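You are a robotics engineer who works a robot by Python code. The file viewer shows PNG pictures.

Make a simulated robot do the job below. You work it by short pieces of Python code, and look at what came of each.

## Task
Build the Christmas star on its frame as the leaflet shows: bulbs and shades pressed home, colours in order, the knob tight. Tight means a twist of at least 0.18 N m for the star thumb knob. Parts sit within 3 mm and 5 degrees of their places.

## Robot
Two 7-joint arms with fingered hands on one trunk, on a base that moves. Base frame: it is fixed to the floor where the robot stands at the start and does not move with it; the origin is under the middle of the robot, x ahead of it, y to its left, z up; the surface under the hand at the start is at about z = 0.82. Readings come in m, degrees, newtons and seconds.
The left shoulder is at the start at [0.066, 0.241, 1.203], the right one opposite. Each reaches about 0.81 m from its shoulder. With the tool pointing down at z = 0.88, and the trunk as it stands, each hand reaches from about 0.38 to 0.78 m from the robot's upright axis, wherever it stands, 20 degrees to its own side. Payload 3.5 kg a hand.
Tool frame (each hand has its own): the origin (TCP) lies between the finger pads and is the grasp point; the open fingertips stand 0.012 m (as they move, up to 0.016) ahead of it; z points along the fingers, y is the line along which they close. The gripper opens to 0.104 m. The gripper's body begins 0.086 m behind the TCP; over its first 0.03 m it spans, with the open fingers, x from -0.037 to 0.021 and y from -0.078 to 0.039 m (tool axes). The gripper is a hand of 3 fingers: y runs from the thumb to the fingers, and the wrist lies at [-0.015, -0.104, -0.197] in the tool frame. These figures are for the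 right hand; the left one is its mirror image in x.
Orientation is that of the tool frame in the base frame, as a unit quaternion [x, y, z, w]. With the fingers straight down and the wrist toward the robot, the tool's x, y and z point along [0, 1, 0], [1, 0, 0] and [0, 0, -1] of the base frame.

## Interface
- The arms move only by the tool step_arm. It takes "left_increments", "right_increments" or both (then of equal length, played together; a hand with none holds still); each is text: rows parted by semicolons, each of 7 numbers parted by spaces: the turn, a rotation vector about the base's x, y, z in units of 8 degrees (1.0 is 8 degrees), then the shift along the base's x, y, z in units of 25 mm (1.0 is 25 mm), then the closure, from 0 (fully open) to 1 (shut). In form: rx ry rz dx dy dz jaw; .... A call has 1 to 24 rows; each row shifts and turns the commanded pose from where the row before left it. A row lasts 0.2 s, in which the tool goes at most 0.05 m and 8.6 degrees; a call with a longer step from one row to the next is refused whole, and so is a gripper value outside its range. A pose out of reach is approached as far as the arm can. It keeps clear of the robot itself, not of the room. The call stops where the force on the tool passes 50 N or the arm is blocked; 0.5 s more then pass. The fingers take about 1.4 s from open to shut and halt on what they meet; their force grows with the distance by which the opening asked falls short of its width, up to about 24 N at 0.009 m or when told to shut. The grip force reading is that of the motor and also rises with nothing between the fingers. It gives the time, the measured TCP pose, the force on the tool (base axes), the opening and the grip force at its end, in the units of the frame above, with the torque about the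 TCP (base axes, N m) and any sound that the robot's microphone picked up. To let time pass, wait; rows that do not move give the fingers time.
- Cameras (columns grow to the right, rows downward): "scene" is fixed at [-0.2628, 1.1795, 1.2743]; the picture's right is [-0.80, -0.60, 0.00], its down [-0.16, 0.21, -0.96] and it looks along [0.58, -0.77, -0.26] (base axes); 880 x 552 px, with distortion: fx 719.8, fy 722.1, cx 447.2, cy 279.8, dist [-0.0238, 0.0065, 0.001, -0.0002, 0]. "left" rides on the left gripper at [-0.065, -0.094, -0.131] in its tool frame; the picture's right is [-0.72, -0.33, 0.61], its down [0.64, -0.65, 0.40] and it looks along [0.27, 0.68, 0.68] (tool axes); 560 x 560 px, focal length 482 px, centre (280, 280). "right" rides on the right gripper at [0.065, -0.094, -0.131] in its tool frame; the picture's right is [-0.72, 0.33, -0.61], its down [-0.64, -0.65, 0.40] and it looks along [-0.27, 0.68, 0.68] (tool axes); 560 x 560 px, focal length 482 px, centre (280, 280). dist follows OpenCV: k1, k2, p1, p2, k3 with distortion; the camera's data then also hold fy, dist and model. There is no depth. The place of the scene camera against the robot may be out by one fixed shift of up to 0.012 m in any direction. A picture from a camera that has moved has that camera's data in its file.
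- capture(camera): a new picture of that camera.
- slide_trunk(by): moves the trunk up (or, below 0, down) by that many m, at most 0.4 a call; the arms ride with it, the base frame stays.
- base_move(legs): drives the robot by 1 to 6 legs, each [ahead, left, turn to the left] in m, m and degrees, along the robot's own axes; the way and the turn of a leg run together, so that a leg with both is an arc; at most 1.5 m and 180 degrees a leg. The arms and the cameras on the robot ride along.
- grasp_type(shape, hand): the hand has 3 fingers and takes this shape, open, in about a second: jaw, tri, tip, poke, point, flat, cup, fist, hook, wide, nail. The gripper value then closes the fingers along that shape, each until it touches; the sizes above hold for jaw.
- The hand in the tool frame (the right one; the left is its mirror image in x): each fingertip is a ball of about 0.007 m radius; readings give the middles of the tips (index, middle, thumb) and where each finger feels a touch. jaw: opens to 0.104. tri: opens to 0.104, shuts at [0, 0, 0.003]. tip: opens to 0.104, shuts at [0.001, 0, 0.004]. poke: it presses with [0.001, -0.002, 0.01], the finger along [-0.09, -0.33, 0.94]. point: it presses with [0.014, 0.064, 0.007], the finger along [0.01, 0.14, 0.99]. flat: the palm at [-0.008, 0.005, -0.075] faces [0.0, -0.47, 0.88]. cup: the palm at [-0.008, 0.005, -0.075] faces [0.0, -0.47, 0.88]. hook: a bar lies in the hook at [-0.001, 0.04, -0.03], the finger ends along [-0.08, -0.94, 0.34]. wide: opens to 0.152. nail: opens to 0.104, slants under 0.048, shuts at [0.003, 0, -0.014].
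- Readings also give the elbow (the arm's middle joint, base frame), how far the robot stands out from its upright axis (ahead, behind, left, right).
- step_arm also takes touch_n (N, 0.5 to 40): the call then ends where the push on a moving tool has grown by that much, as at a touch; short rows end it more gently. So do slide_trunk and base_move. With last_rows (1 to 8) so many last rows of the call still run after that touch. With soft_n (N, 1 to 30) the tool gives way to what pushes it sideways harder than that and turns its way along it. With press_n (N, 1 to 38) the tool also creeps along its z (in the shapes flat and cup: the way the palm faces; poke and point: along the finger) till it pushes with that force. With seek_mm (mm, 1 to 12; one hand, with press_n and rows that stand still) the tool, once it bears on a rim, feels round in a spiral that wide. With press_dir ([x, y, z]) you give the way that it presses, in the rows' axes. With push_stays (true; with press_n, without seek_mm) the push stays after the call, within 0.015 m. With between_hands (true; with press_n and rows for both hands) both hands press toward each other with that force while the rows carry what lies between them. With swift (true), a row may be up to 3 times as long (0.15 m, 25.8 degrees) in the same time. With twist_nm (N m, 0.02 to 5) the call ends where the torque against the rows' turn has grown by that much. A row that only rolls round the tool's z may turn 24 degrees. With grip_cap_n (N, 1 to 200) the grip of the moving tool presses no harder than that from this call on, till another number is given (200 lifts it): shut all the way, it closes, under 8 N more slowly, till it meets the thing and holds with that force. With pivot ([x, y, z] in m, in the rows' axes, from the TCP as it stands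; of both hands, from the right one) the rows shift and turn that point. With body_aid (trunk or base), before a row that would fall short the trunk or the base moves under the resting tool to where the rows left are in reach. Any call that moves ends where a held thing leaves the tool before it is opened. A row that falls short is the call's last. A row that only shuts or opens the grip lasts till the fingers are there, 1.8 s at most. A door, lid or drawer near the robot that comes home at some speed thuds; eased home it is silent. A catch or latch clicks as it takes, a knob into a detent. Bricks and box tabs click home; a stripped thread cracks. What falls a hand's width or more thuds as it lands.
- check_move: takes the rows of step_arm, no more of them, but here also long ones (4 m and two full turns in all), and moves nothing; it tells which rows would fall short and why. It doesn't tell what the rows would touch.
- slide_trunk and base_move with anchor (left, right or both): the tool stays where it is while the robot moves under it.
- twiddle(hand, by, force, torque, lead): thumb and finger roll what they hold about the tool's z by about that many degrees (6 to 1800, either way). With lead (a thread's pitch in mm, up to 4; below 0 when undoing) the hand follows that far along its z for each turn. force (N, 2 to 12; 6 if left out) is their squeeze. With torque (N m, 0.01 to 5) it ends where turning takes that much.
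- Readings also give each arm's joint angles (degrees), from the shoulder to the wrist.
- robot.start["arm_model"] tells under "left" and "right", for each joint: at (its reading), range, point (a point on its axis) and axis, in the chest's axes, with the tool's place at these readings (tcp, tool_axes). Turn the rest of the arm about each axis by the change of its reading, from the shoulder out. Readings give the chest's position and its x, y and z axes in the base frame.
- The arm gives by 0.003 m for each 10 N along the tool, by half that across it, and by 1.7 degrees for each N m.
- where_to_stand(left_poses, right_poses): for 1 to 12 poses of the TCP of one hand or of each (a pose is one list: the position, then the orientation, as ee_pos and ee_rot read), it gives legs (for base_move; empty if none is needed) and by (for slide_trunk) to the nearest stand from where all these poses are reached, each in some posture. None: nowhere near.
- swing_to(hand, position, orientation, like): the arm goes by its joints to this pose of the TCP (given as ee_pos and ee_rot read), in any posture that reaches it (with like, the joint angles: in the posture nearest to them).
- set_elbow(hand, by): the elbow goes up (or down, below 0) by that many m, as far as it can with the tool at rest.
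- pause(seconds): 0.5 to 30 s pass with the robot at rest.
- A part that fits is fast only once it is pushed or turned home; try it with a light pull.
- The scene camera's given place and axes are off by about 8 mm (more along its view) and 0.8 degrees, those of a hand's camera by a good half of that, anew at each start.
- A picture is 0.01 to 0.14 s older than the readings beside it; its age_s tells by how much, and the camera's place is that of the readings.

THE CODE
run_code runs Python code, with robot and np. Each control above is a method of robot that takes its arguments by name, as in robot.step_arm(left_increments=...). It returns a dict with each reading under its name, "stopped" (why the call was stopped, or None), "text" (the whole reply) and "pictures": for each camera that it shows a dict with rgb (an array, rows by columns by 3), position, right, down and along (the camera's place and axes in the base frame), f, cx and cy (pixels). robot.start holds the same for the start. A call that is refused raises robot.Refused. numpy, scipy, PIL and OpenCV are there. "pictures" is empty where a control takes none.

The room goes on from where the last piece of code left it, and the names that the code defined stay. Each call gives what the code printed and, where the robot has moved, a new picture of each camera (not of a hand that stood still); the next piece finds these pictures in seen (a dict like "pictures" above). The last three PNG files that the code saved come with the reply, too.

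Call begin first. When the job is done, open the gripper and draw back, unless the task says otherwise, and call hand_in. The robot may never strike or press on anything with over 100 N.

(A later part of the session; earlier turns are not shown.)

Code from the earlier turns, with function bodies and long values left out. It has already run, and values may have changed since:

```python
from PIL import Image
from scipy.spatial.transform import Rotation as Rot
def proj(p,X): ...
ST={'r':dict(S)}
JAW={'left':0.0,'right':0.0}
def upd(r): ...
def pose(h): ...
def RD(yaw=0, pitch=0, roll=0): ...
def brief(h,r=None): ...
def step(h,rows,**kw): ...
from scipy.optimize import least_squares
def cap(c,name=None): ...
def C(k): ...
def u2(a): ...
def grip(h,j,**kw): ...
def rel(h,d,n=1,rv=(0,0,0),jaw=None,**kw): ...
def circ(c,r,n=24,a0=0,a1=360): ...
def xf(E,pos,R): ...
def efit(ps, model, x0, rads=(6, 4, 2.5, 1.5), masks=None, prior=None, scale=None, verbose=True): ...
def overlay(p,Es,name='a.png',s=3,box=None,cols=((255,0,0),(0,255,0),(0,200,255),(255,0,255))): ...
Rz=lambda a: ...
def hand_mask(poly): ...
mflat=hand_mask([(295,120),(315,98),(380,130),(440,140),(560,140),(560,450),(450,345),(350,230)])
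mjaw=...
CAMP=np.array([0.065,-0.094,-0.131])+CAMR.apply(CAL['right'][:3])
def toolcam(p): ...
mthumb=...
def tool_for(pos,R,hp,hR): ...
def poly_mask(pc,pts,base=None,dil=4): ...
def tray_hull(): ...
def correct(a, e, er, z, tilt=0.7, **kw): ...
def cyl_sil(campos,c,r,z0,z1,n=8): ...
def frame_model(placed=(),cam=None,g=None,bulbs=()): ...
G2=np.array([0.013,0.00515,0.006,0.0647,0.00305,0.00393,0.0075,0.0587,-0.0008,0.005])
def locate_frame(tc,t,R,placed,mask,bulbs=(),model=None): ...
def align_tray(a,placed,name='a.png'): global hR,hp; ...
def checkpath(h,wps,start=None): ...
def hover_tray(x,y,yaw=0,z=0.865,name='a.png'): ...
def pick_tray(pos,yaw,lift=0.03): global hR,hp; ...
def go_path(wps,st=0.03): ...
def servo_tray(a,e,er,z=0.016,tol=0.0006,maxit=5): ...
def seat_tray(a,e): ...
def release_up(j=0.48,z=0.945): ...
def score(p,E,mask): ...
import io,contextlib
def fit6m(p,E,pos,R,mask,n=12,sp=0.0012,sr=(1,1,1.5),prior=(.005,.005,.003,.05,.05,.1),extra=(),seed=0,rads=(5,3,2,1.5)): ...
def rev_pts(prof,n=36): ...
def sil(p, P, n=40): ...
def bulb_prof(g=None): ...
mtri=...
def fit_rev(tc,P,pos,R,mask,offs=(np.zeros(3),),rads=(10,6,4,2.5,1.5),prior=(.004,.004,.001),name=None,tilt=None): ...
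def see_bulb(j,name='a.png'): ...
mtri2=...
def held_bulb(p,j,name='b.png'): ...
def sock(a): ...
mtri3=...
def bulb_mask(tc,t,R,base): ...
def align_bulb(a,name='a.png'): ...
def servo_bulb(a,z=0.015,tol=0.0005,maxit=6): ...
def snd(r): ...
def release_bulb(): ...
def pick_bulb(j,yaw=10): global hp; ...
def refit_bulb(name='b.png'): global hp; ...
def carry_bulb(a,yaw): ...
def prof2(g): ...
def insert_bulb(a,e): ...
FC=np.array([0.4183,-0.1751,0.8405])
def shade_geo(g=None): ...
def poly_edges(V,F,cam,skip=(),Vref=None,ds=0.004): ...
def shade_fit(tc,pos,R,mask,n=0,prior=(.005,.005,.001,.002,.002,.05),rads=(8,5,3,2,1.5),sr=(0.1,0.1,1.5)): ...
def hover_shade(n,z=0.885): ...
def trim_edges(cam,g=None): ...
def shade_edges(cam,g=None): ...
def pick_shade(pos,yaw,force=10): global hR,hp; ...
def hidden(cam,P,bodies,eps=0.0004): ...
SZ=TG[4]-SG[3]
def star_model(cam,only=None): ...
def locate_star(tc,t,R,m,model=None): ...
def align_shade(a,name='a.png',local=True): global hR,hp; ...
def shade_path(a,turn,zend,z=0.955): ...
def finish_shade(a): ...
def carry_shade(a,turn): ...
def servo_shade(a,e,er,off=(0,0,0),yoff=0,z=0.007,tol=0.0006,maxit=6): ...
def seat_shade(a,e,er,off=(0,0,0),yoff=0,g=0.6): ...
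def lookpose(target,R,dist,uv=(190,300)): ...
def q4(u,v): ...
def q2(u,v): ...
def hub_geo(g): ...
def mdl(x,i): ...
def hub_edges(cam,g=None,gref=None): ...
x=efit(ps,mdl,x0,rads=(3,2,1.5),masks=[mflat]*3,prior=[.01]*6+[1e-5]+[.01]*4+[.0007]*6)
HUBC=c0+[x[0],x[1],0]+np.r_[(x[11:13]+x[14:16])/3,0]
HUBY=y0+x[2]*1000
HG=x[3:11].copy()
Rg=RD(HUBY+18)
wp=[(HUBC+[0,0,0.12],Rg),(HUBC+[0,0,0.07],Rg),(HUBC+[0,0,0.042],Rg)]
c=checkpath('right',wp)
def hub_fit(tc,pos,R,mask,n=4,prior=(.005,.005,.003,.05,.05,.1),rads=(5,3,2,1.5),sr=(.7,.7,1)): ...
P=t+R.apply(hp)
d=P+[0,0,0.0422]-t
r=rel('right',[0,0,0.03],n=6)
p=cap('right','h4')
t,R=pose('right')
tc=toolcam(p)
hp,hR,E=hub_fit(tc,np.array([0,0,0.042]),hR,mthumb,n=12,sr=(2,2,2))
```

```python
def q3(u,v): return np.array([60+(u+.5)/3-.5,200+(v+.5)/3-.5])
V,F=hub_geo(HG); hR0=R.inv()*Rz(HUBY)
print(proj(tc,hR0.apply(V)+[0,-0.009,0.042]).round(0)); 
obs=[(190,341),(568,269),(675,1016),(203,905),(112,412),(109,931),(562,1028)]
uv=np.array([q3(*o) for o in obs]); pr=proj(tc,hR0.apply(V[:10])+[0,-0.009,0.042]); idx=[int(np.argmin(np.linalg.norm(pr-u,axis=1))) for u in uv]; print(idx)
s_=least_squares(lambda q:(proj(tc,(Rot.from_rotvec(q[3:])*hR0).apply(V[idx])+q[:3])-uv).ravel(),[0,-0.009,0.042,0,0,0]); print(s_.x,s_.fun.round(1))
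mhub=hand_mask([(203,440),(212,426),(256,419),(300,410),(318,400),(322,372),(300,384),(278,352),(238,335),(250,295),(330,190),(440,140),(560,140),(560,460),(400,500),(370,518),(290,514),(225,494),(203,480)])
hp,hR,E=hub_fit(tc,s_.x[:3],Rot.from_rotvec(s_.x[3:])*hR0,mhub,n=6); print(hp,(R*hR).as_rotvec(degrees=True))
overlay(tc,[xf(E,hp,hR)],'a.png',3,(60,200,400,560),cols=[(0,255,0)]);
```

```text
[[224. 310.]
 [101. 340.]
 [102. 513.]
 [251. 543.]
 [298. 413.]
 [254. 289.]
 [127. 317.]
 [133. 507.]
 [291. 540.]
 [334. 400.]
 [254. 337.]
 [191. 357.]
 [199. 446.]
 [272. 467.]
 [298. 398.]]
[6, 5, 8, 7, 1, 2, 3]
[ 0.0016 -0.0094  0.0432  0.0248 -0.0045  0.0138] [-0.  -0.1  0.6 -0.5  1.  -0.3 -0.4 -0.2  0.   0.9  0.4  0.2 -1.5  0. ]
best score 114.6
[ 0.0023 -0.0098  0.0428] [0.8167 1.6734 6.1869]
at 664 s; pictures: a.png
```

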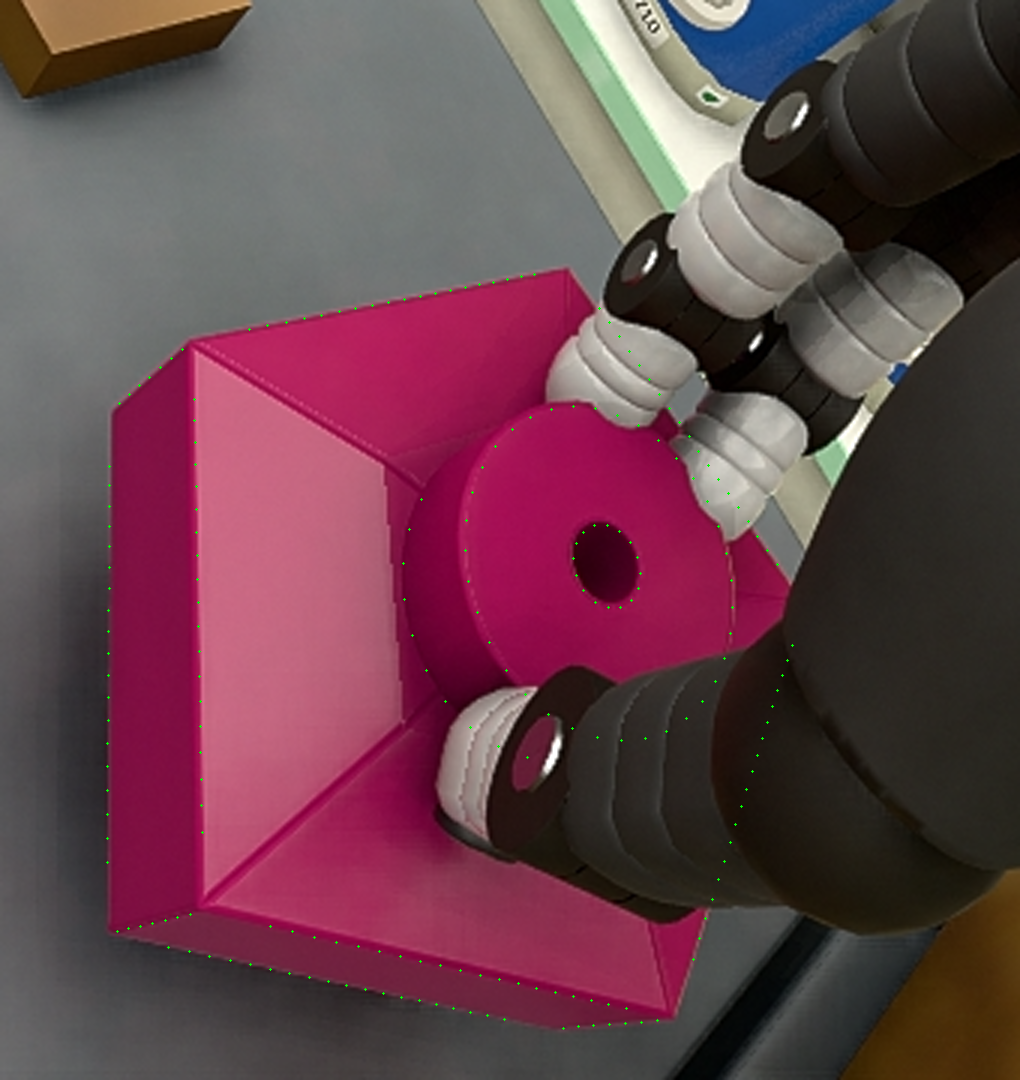

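```python
pt,Rt=tool_for(FC+[0.035,0.055,0.09],Rz(72),hp,hR)
pe,Re=tool_for(FC+[0,0,0.0],Rz(72),hp,hR)
t,R=pose('right')
wp=[([t[0]-0.01,t[1]+0.01,0.975],R),((t+pt)/2*[1,1,0]+[0,0,0.975],Rz(33)*R),(pt,Rt)]
c=checkpath('right',wp+[(pe,Re)]); print(c,pt)
if 'every row' in c:
    go_path(wp); upd(robot.pause(seconds=0.5)); p=cap('right','h5'); t,R=pose('right'); tc=toolcam(p)
    hp,hR,Eh=hub_fit(tc,hp,hR,mhub,n=4); print(hp,(R*hR).as_rotvec(degrees=True))
    m=poly_mask(tc,[hR.apply(hub_geo(HG)[0])+hp],mhub,dil=3)
    fp,fR,E,cam=locate_star(tc,t,R,m); print(t+R.apply(fp),(R*fR).as_rotvec(degrees=True))
    overlay(tc,[xf(Eh,hp,hR),xf(E,fp,fR)],'a.png',2,cols=[(0,255,255),(0,255,0)])
```

```text
[6, 12, 18, 24] every row is in reach [ 0.4546 -0.1111  0.9735]
right t 668.4 pos [ 0.4518 -0.1072  0.9733] yaw 90.9 z [ 0.028  0.022 -0.999] F [-0.8, -0.5, 0.4] M [0.01, -0.02, -0.01] gap 0.0258 gf 7.1 stopped None
[99.4, 47.4, -99.1, 104.7, 114.1, -51.1, -44.5] [0.2901, -0.4311, 1.2081]
best score 116.6
[ 0.0012 -0.0095  0.043 ] [-1.8012 -1.67   71.5828]
star score 53 [ 0.4185 -0.1747  0.842 ] [-0.4334 -0.4798  0.1945]
at 669 s; pictures: scene, right, a.png
```

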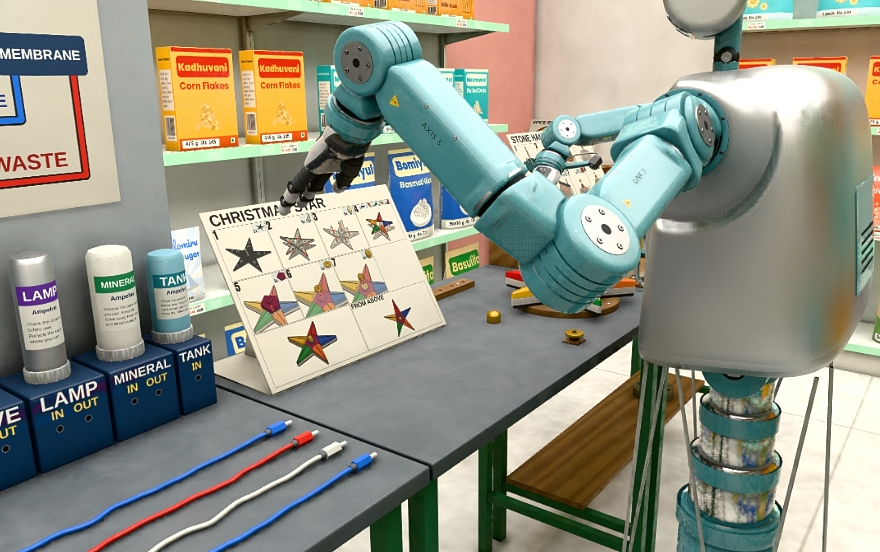

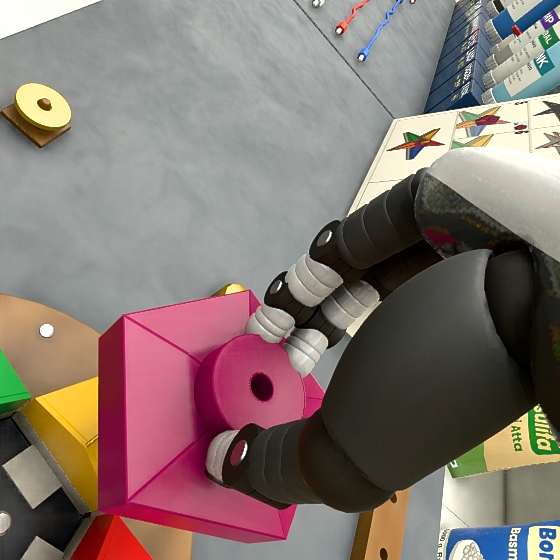

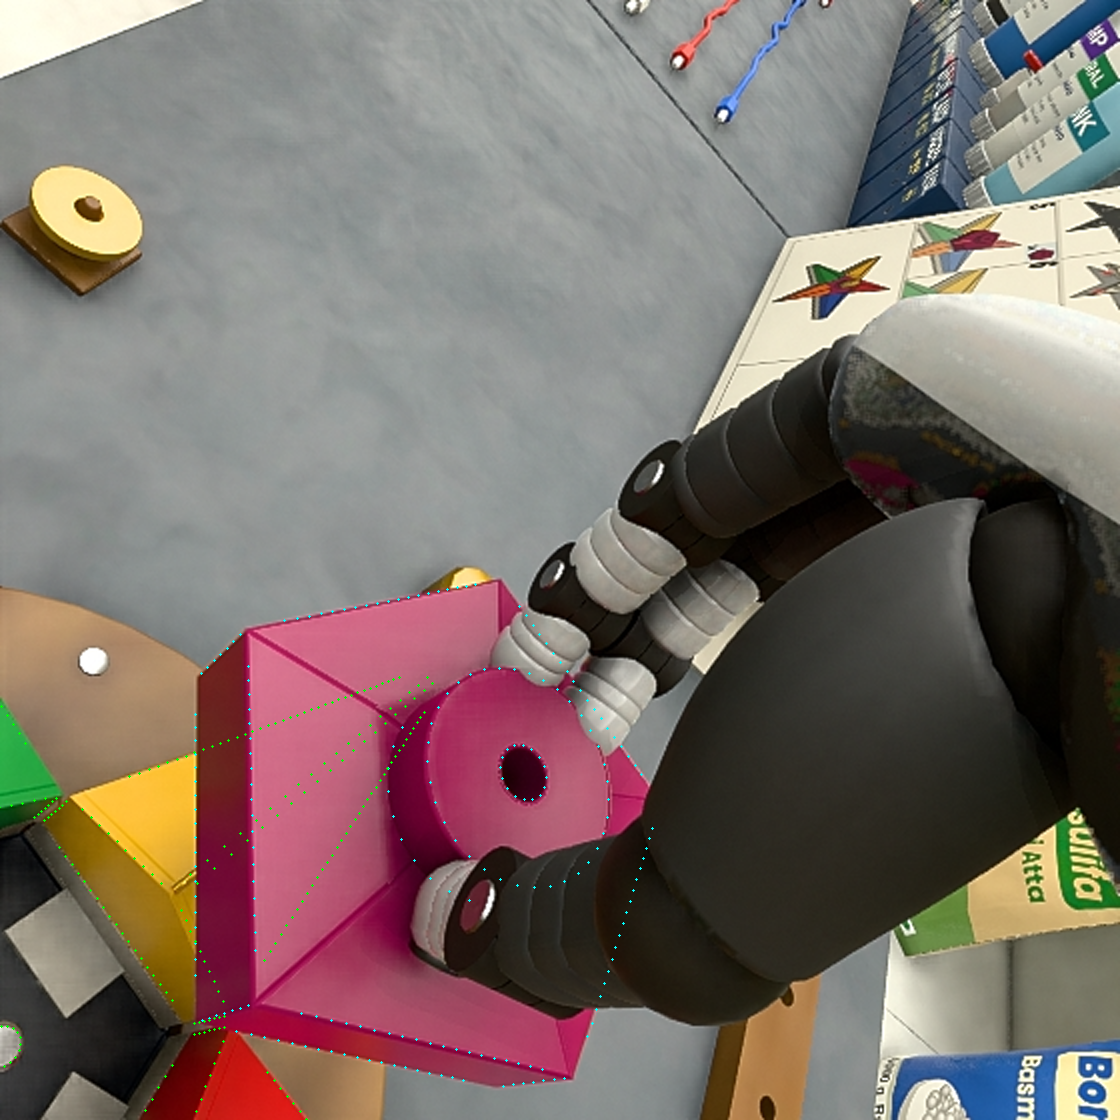

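```python
print('hub axis in tool',hR.apply([0,0,1]))
p1=C('o1'); cam=p1['position']-FC
def sh_parts(cam):
    B=[rev_pts([(0.0038,0),(0.0038,0.0635)],12)]+[Rz(a).apply(shade_geo()[0])+0.066*u2(a)+[0,0,SZ] for a in ARMS]
    L=[np.vstack([circ([0,0,G2[3]],G2[4],20),cyl_sil(cam,np.zeros(3),G2[5],0.004,0.047,12)])]
    for a in ARMS:
        c=0.066*u2(a); L.append(xf(shade_edges(Rz(-a).apply(cam-c-[0,0,SZ])),c+[0,0,SZ],Rz(a)))
    return [E[~hidden(cam,E[:,:3],B)] for E in L]
ARMS=(0,72,144,-144,-72)
L=sh_parts(cam)
def place(L,o):
    out=[L[0]]
    for k,a in enumerate(ARMS):
        c=0.066*u2(a); q=o[k]; out.append(xf(xf(L[k+1],-c,Rz(0)),c+Rz(a).apply([q[0],q[1],q[3]]),Rz(q[2]*1000)))
    return np.vstack(out)
mm=lambda x,i: xf(place(L,x[6:].reshape(5,4)),FC+x[:3],Rot.from_rotvec(x[3:6]))
x=efit([p1],mm,np.zeros(26),rads=(4,3,2,1.5),masks=[mflat],prior=[.003,.003,.002,.003,.003,.005]+[.001,.001,.001,.0002]*5)
print(FC+x[:3],np.degrees(x[3:6])); SO=x[6:].reshape(5,4); print((SO*1000).round(2))
overlay(p1,[mm(x,0)],'a.png',4,(100,170,340,410),cols=[(0,255,0)]);
```

```text
hub axis in tool [ 0.0151  0.0303 -0.9994]
fit n 982 inl 867 med 0.23
[ 0.4208 -0.1756  0.8372] [-0.0823  0.1034 -0.011 ]
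[[ 0.66  0.56 -0.26  0.84]
 [-3.96  4.34 -1.08 10.37]
 [ 0.36 -0.61 -0.09 -0.02]
 [ 1.62 -1.91  1.65  6.98]
 [ 0.05  0.62 -0.02 -0.02]]
at 669 s; pictures: a.png
```

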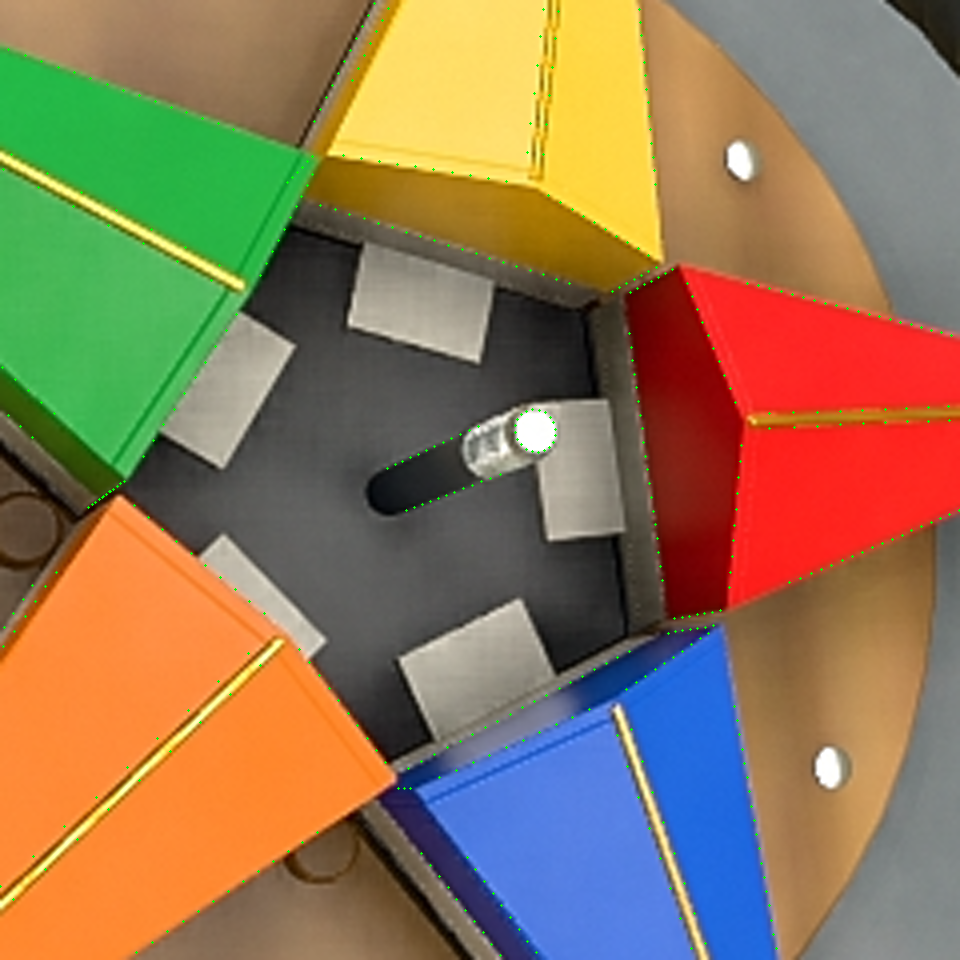

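```python
mm=lambda x,i: xf(place(L,np.c_[x[6:].reshape(5,3),np.zeros(5)]),FC+x[:3]*[1,1,0],Rot.from_rotvec(x[3:6]))
for rads in ((4,3,2,1.5),(2.5,2,1.5)):
    x=efit([p1],mm,np.zeros(21),rads=rads,masks=[mflat],prior=[.003,.003,.002,.003,.003,.005]+[.001,.001,.001]*5)
    print(FC+x[:3],np.degrees(x[3:6])); SO=np.c_[x[6:].reshape(5,3),np.zeros(5)]; print((SO*1000).round(2))
overlay(p1,[mm(x,0)],'a.png',3,(0,70,420,520),cols=[(0,0,0)]);
```

```text
fit n 968 inl 781 med 0.25
[ 0.4191 -0.1762  0.8405] [-0.2908  0.4051 -0.0308]
[[ 0.89  0.83 -0.18  0.  ]
 [-0.19 -0.18 -1.04  0.  ]
 [-0.34 -1.15 -0.07  0.  ]
 [-0.52 -0.52  0.83  0.  ]
 [-0.47  1.26  0.03  0.  ]]
fit n 863 inl 656 med 0.27
[ 0.4191 -0.1761  0.8405] [-0.2349  0.3251 -0.0066]
[[ 0.85  0.8  -0.25  0.  ]
 [ 0.01  1.34 -1.    0.  ]
 [ 1.92 -0.25 -0.19  0.  ]
 [-0.39 -0.77  0.15  0.  ]
 [-0.46  1.21  0.    0.  ]]
at 669 s; pictures: a.png
```

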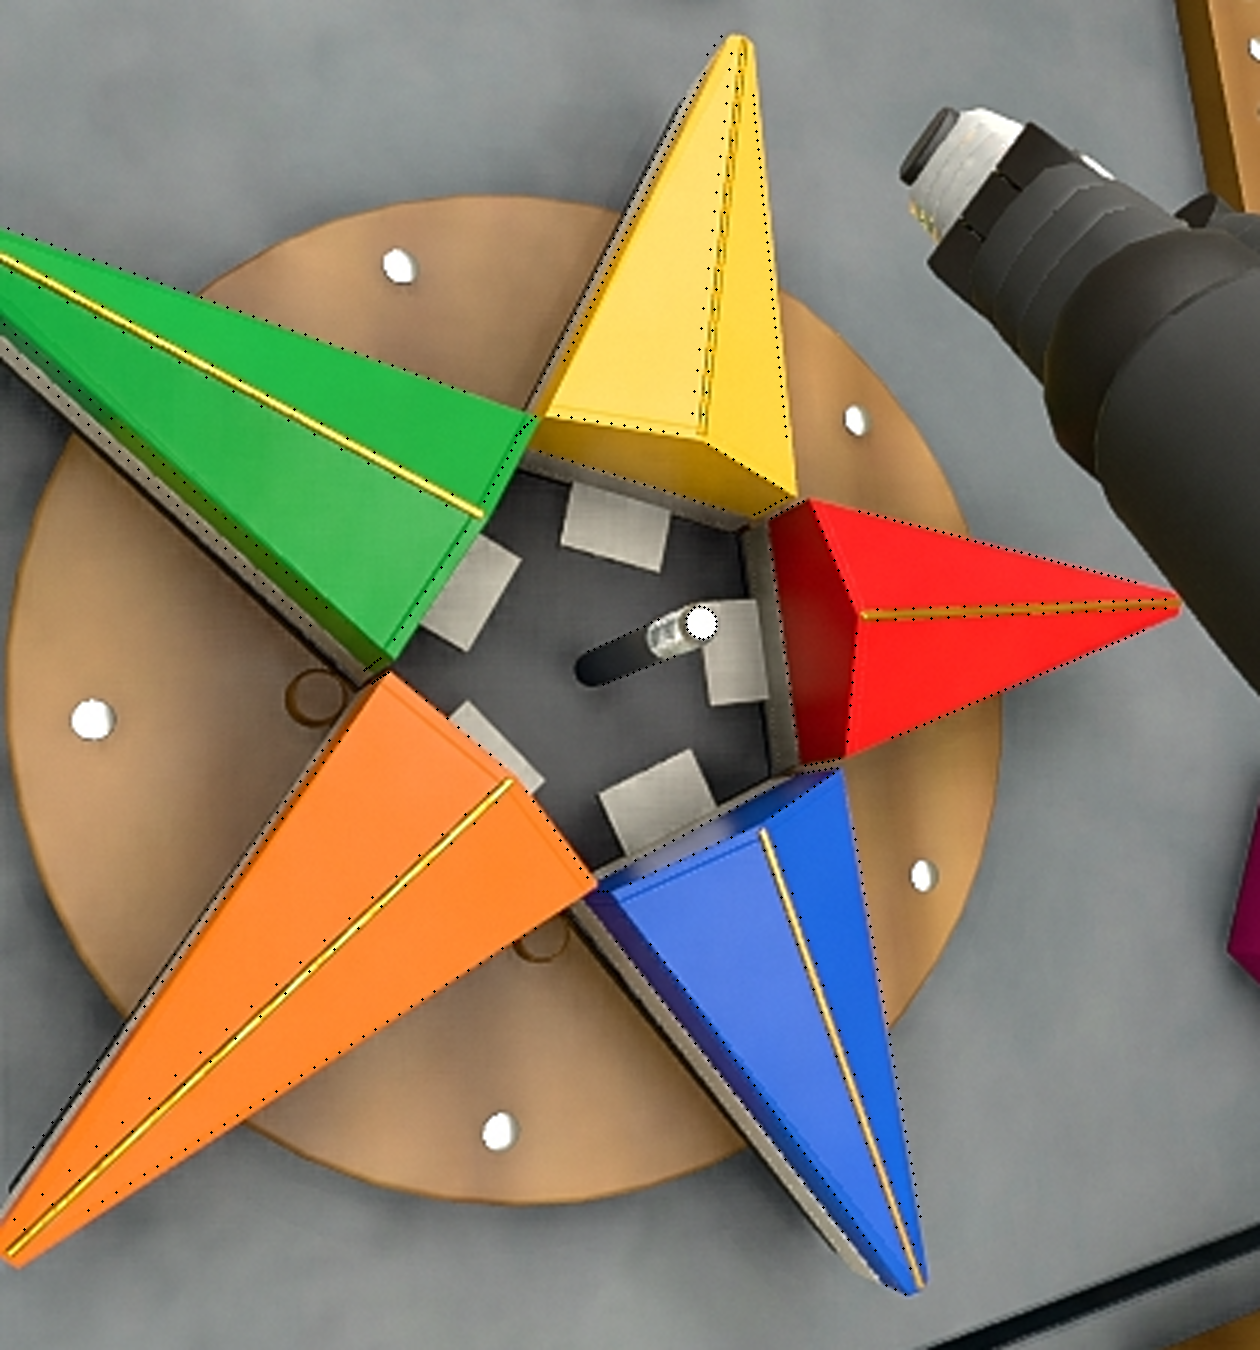

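```python
def quiet(f,*a_,**k_):
    with contextlib.redirect_stdout(io.StringIO()): return f(*a_,**k_)
def fit_shades(p,fp,fR,mask,n=14):
    L=sh_parts(fR.inv().apply(p['position']-fp)); rng=np.random.default_rng(0); out=[]
    for k,a in enumerate(ARMS):
        c=0.066*u2(a); m_=lambda q,i: xf(xf(xf(L[k+1],-c,Rz(0)),c+Rz(a).apply([q[0],q[1],0]),Rz(q[2]*1000)),fp,fR)
        res=[]
        for j in range(n):
            q=quiet(efit,[p],m_,rng.normal(0,1,3)*[.001,.001,.0008]*(j>0),rads=(3,2,1.5),masks=[mask]); res.append((score(p,m_(q,0),mask),q))
        s_,q=max(res,key=lambda z:z[0]); print(a,'score %.0f/%d'%(s_,len(L[k+1])),(q*1000).round(2)); out.append(np.r_[q,0])
    return np.array(out),L
fp,fR=FC+[0.0005,0,0],Rz(0)
q=efit([p1],lambda q,i: xf(L[0],fp+[q[0],q[1],0],fR),[0,0],rads=(3,2,1.5)); fp=fp+[q[0],q[1],0]; print(fp)
SO,L=fit_shades(p1,fp,fR,mflat)
overlay(p1,[xf(place(L,SO),fp,fR)],'a.png',3,(0,70,420,520),cols=[(0,0,0)]);
```

```text
fit n 44 inl 40 med 0.03
[ 0.4195 -0.176   0.8405]
0 score 132/167 [ 0.5   0.71 -0.28]
72 score 173/205 [-0.61  0.16 -0.98]
144 score 123/181 [-1.51 -0.71 -0.11]
-144 score 149/181 [-0.75 -0.39  1.62]
-72 score 138/203 [-0.44  0.97  0.01]
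at 669 s; pictures: a.png
```

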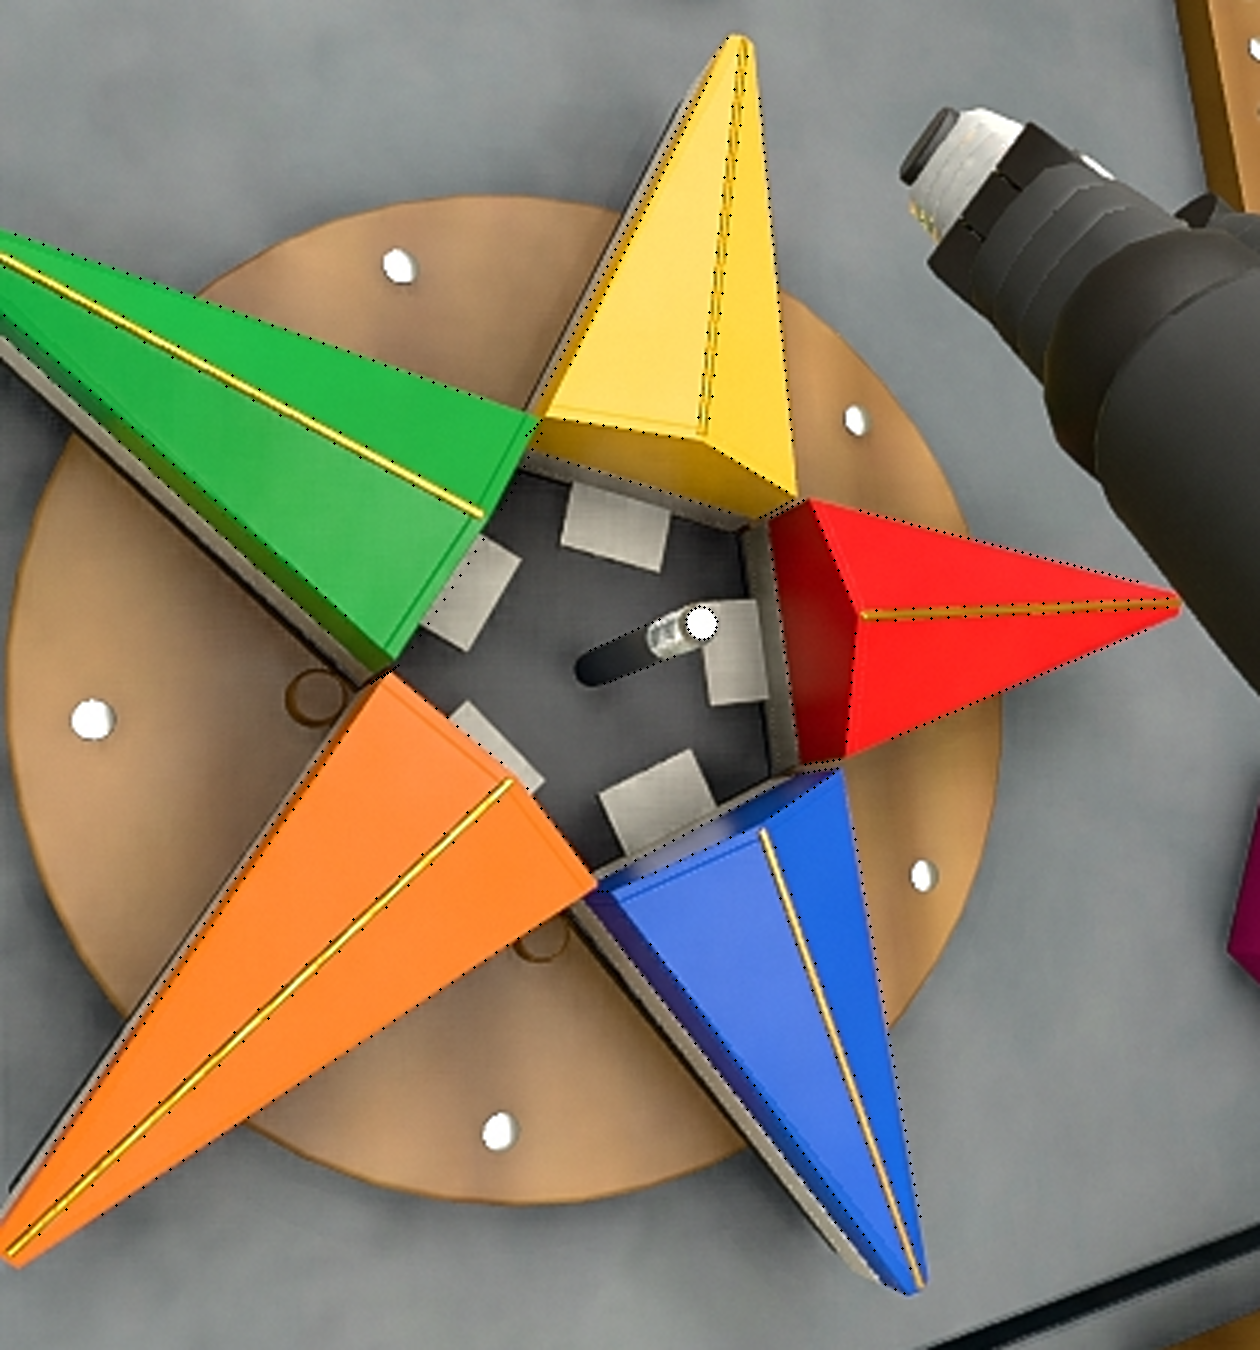

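```python
FC=np.array([0.4192,-0.1752,0.8405])
def star_model2(cam): return place(sh_parts(cam),SO)
def align_hub(name='a.png',n=4):
    global hp,hR,fp,fR
    upd(robot.pause(seconds=0.5)); p=cap('right'); tc=toolcam(p); t,R=pose('right')
    hp,hR,Eh=hub_fit(tc,hp,hR,mhub,n=n,rads=(4,2.5,1.5))
    m=poly_mask(tc,[hR.apply(hub_geo(HG)[0])+hp],mhub,dil=3)
    fp,fR,E,cam=locate_star(tc,t,R,m,model=star_model2)
    overlay(tc,[xf(Eh,hp,hR),xf(E,fp,fR)],name,2,cols=[(0,255,255),(0,0,0)])
    e=fR.inv().apply(hp-fp); er=(fR.inv()*hR*Rz(-72)).as_rotvec(degrees=True)
    print('frame',t+R.apply(fp),'hp',hp,'\n  hub off mm',(e*1000).round(2),'deg',er.round(2),'F',ST['r']['right_mean force']); return e,er
pt,Rt=tool_for(FC+[0,0,0.074],Rz(72),hp,hR); t,R=pose('right')
go_path([([pt[0],pt[1],0.97],Rt),(pt,Rt)],st=0.015); e,er=align_hub()
```

```text
right t 671.0 pos [ 0.4204 -0.17    0.9585] yaw 91.6 z [-0.014  0.026 -1.   ] F [-0.2, -1.3, -0.9] M [0.03, 0.01, -0.03] gap 0.0252 gf 6.8 stopped None
[96.5, 58.9, -99.2, 109.7, 116.8, -54.2, -52.6] [0.2462, -0.473, 1.1989]
best score 113.9
star score 196 frame [ 0.4203 -0.175   0.8403] hp [ 0.001  -0.0094  0.0434] 
  hub off mm [-1.24 -3.18 74.67] deg [-0.22 -1.01  0.17] F [-0.16, 0.06, -0.53]
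at 671 s; pictures: scene, right, a.png
```

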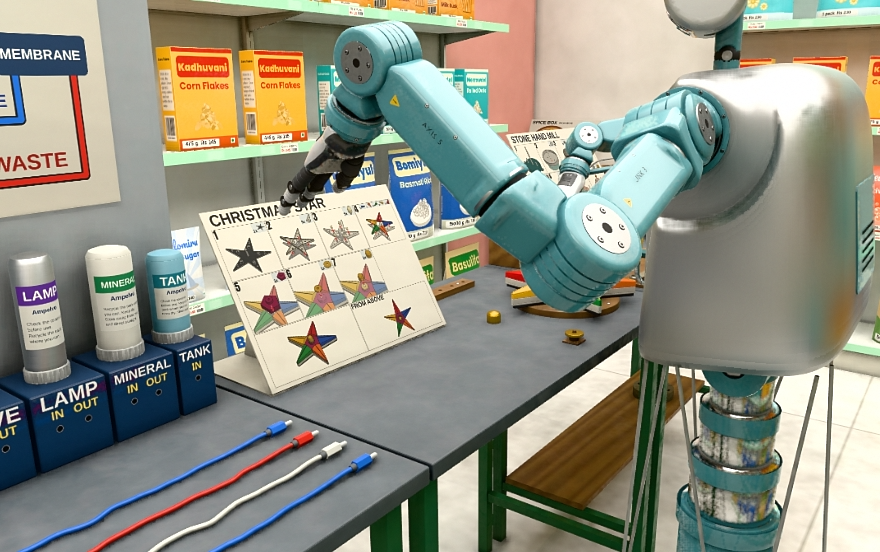

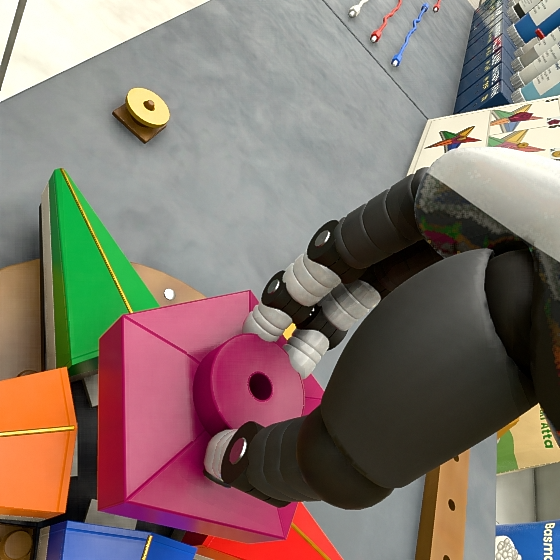

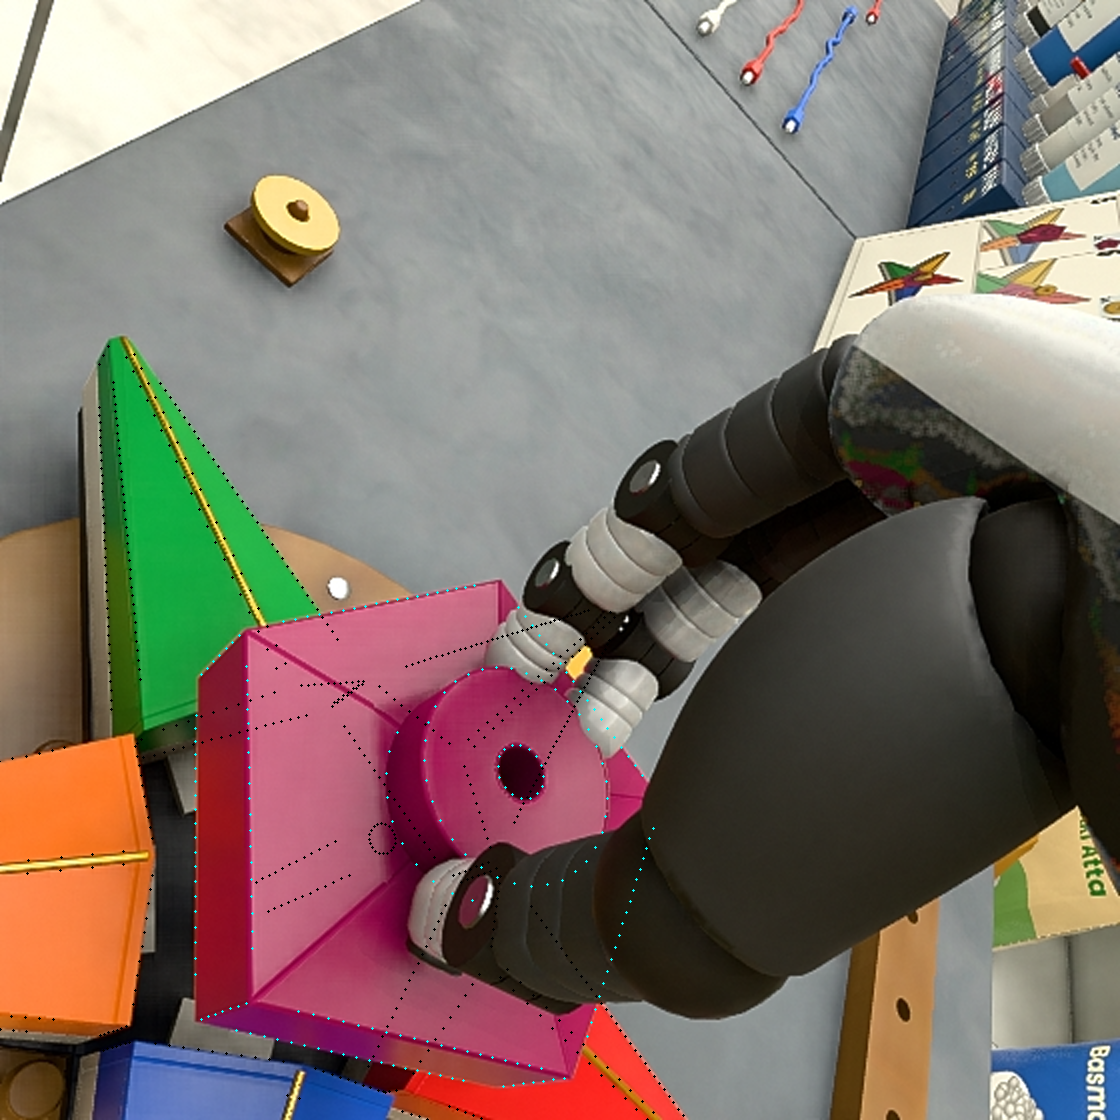

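```python
r=correct(0,e*[.9,.9,1],er*0.8,0.068,tilt=0.8,touch_n=2); print(r['stopped']); e,er=align_hub()
if np.hypot(*e[:2])>0.001:
    r=correct(0,e*[.7,.7,1],er*0.6,0.068,tilt=0.8,touch_n=2); print(r['stopped']); e,er=align_hub()
```

```text
None
best score 111.9
star score 193 frame [ 0.4189 -0.1748  0.8401] hp [ 0.001  -0.0095  0.0433] 
  hub off mm [ 0.76  0.03 67.43] deg [-0.16 -0.49 -0.38] F [0.59, -0.16, -0.42]
at 673 s; pictures: scene, right, a.png
```

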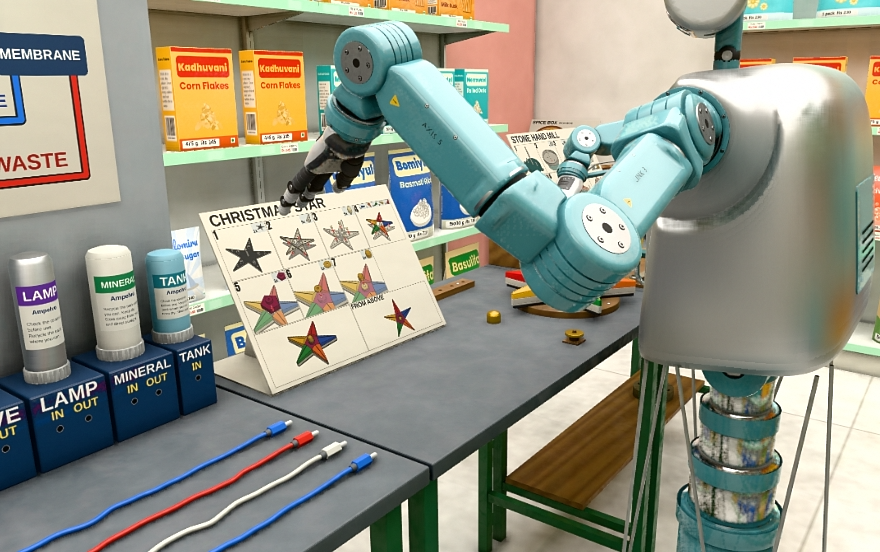

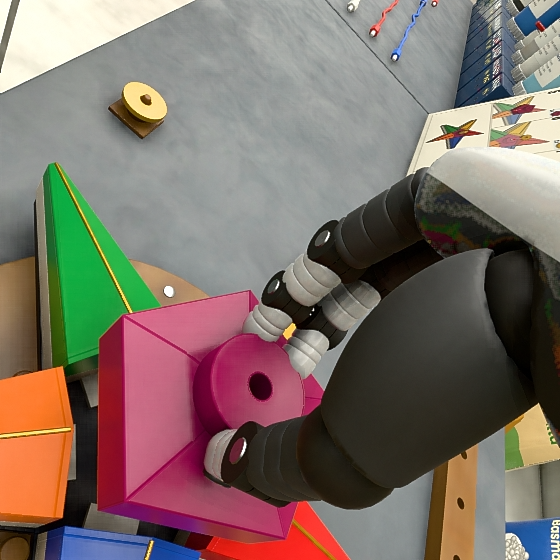

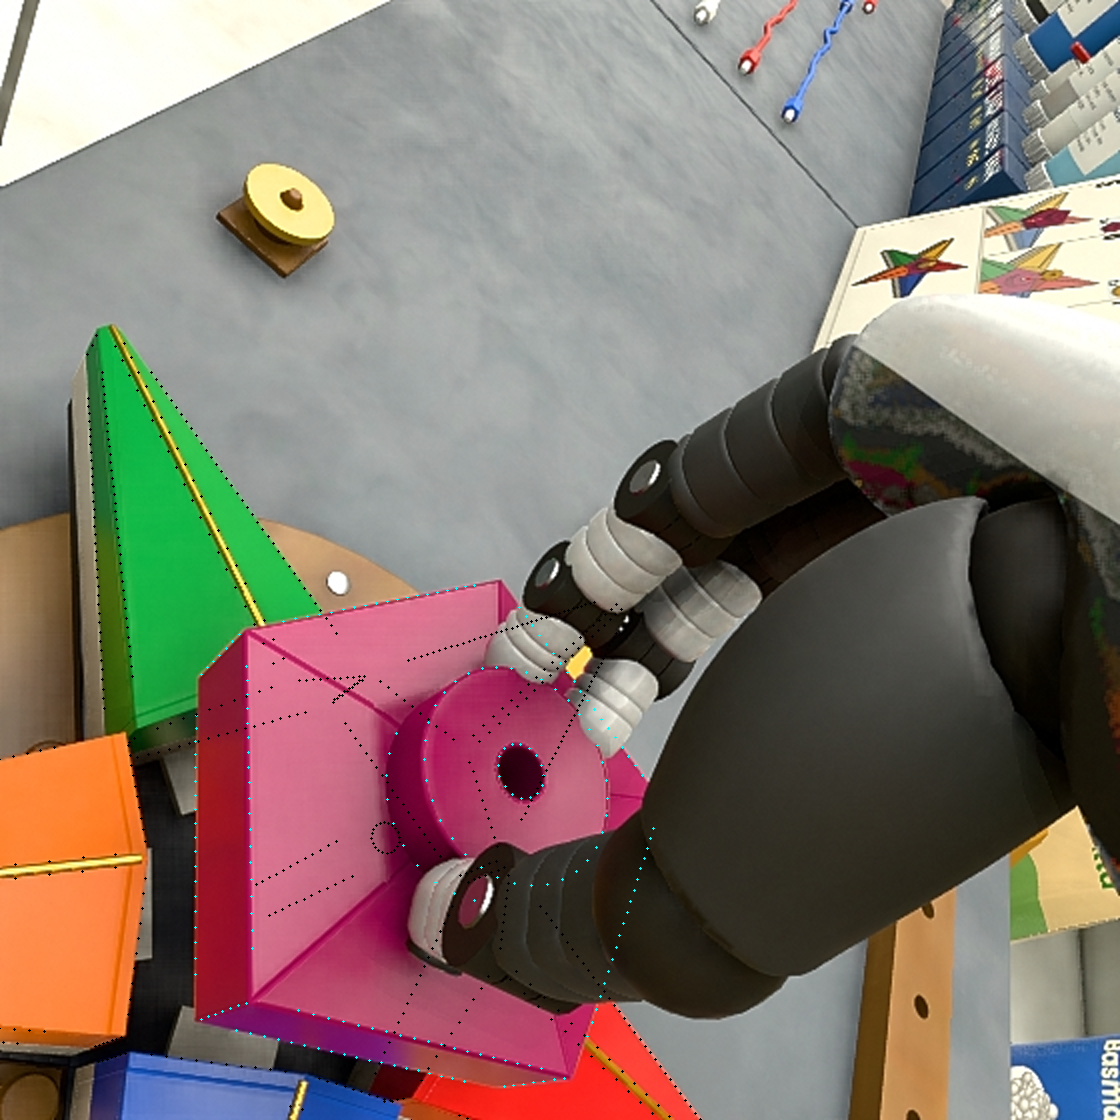

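```python
r=rel('right',[-0.0003,0,-0.015],n=15,touch_n=2); brief('right'); print(snd(r)); e,er=align_hub()
```

```text
right t 676.2 pos [ 0.423  -0.1654  0.9362] yaw 91.1 z [-0.026  0.026 -0.999] F [0.0, -0.4, 1.1] M [-0.01, 0.04, 0.0] gap 0.0242 gf 6.7 stopped None
[]
best score 115.3
star score 196 frame [ 0.4198 -0.1748  0.8417] hp [ 0.0019 -0.0101  0.0431] 
  hub off mm [ 0.06  0.48 51.38] deg [-0.99  1.01  0.15] F [-0.45, -1.15, -0.5]
at 677 s; pictures: scene, right, a.png
```

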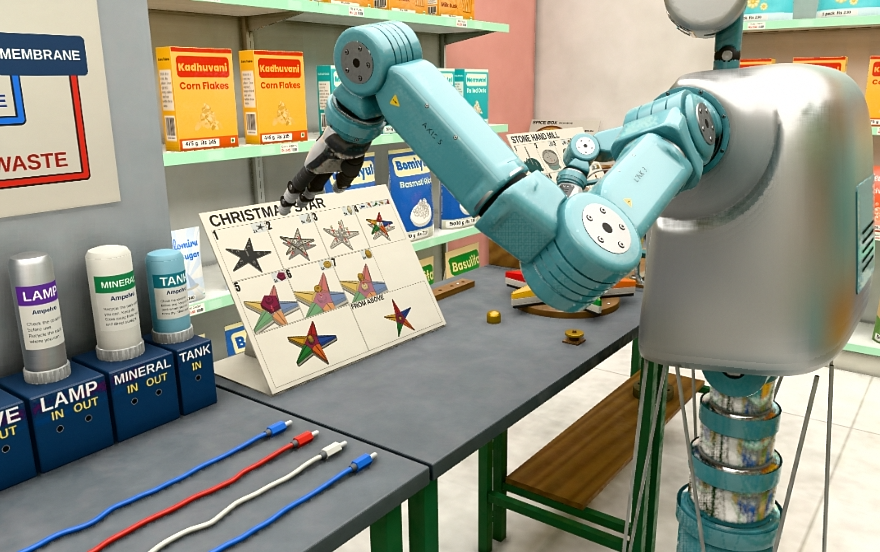

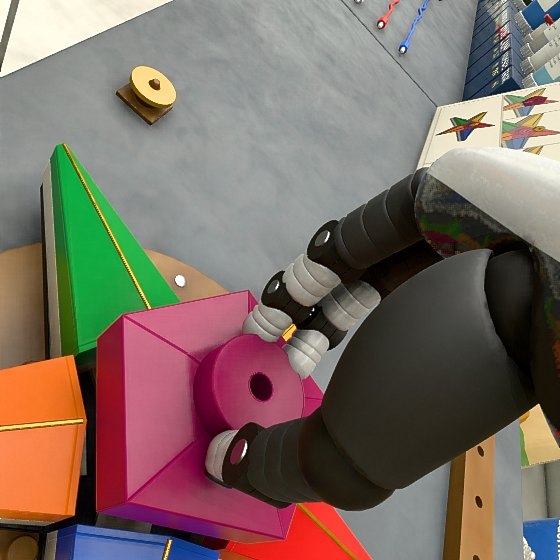

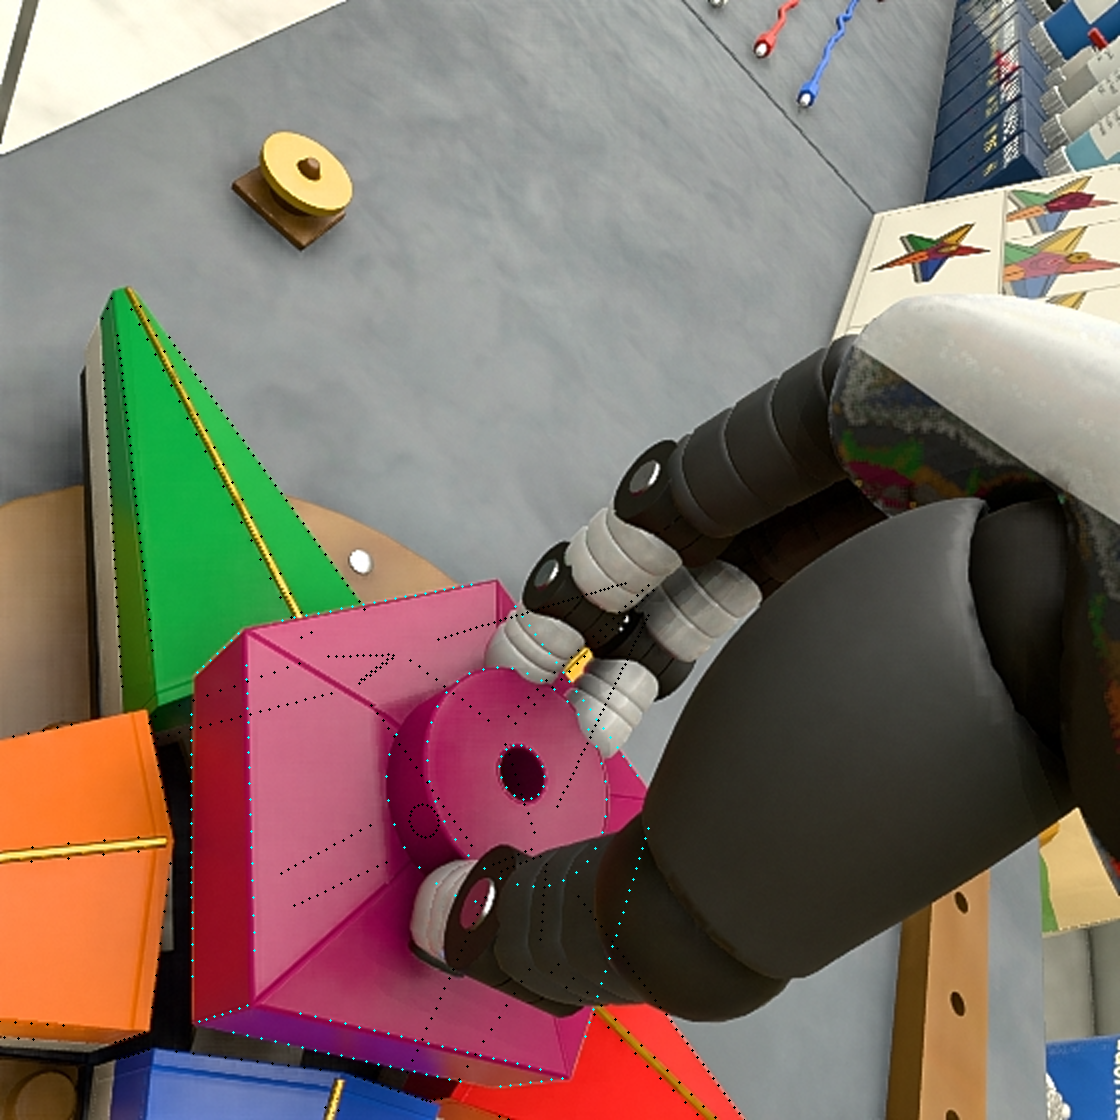

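```python
rows=[[0,0,0,-0.0010/0.025/2,-0.0011/0.025/2,-0.001/0.025,JAW['right']]]*2+[[0,0,0,0,0,-0.0012/0.025,JAW['right']]]*16
r=step('right',rows,touch_n=2.5); brief('right'); print(snd(r)); e,er=align_hub()
```

```text
right t 680.6 pos [ 0.4212 -0.1654  0.9151] yaw 91.1 z [-0.024  0.028 -0.999] F [-0.2, 0.8, -0.5] M [0.02, 0.05, -0.02] gap 0.0251 gf 6.9 stopped None
[]
best score 85.4
star score 165 frame [ 0.4186 -0.1728  0.8406] hp [ 0.0012 -0.0098  0.0431] 
  hub off mm [ 0.31 -1.11 31.2 ] deg [-0.66 -0.23 -0.24] F [-0.09, -0.01, -0.77]
at 681 s; pictures: scene, right, a.png
```

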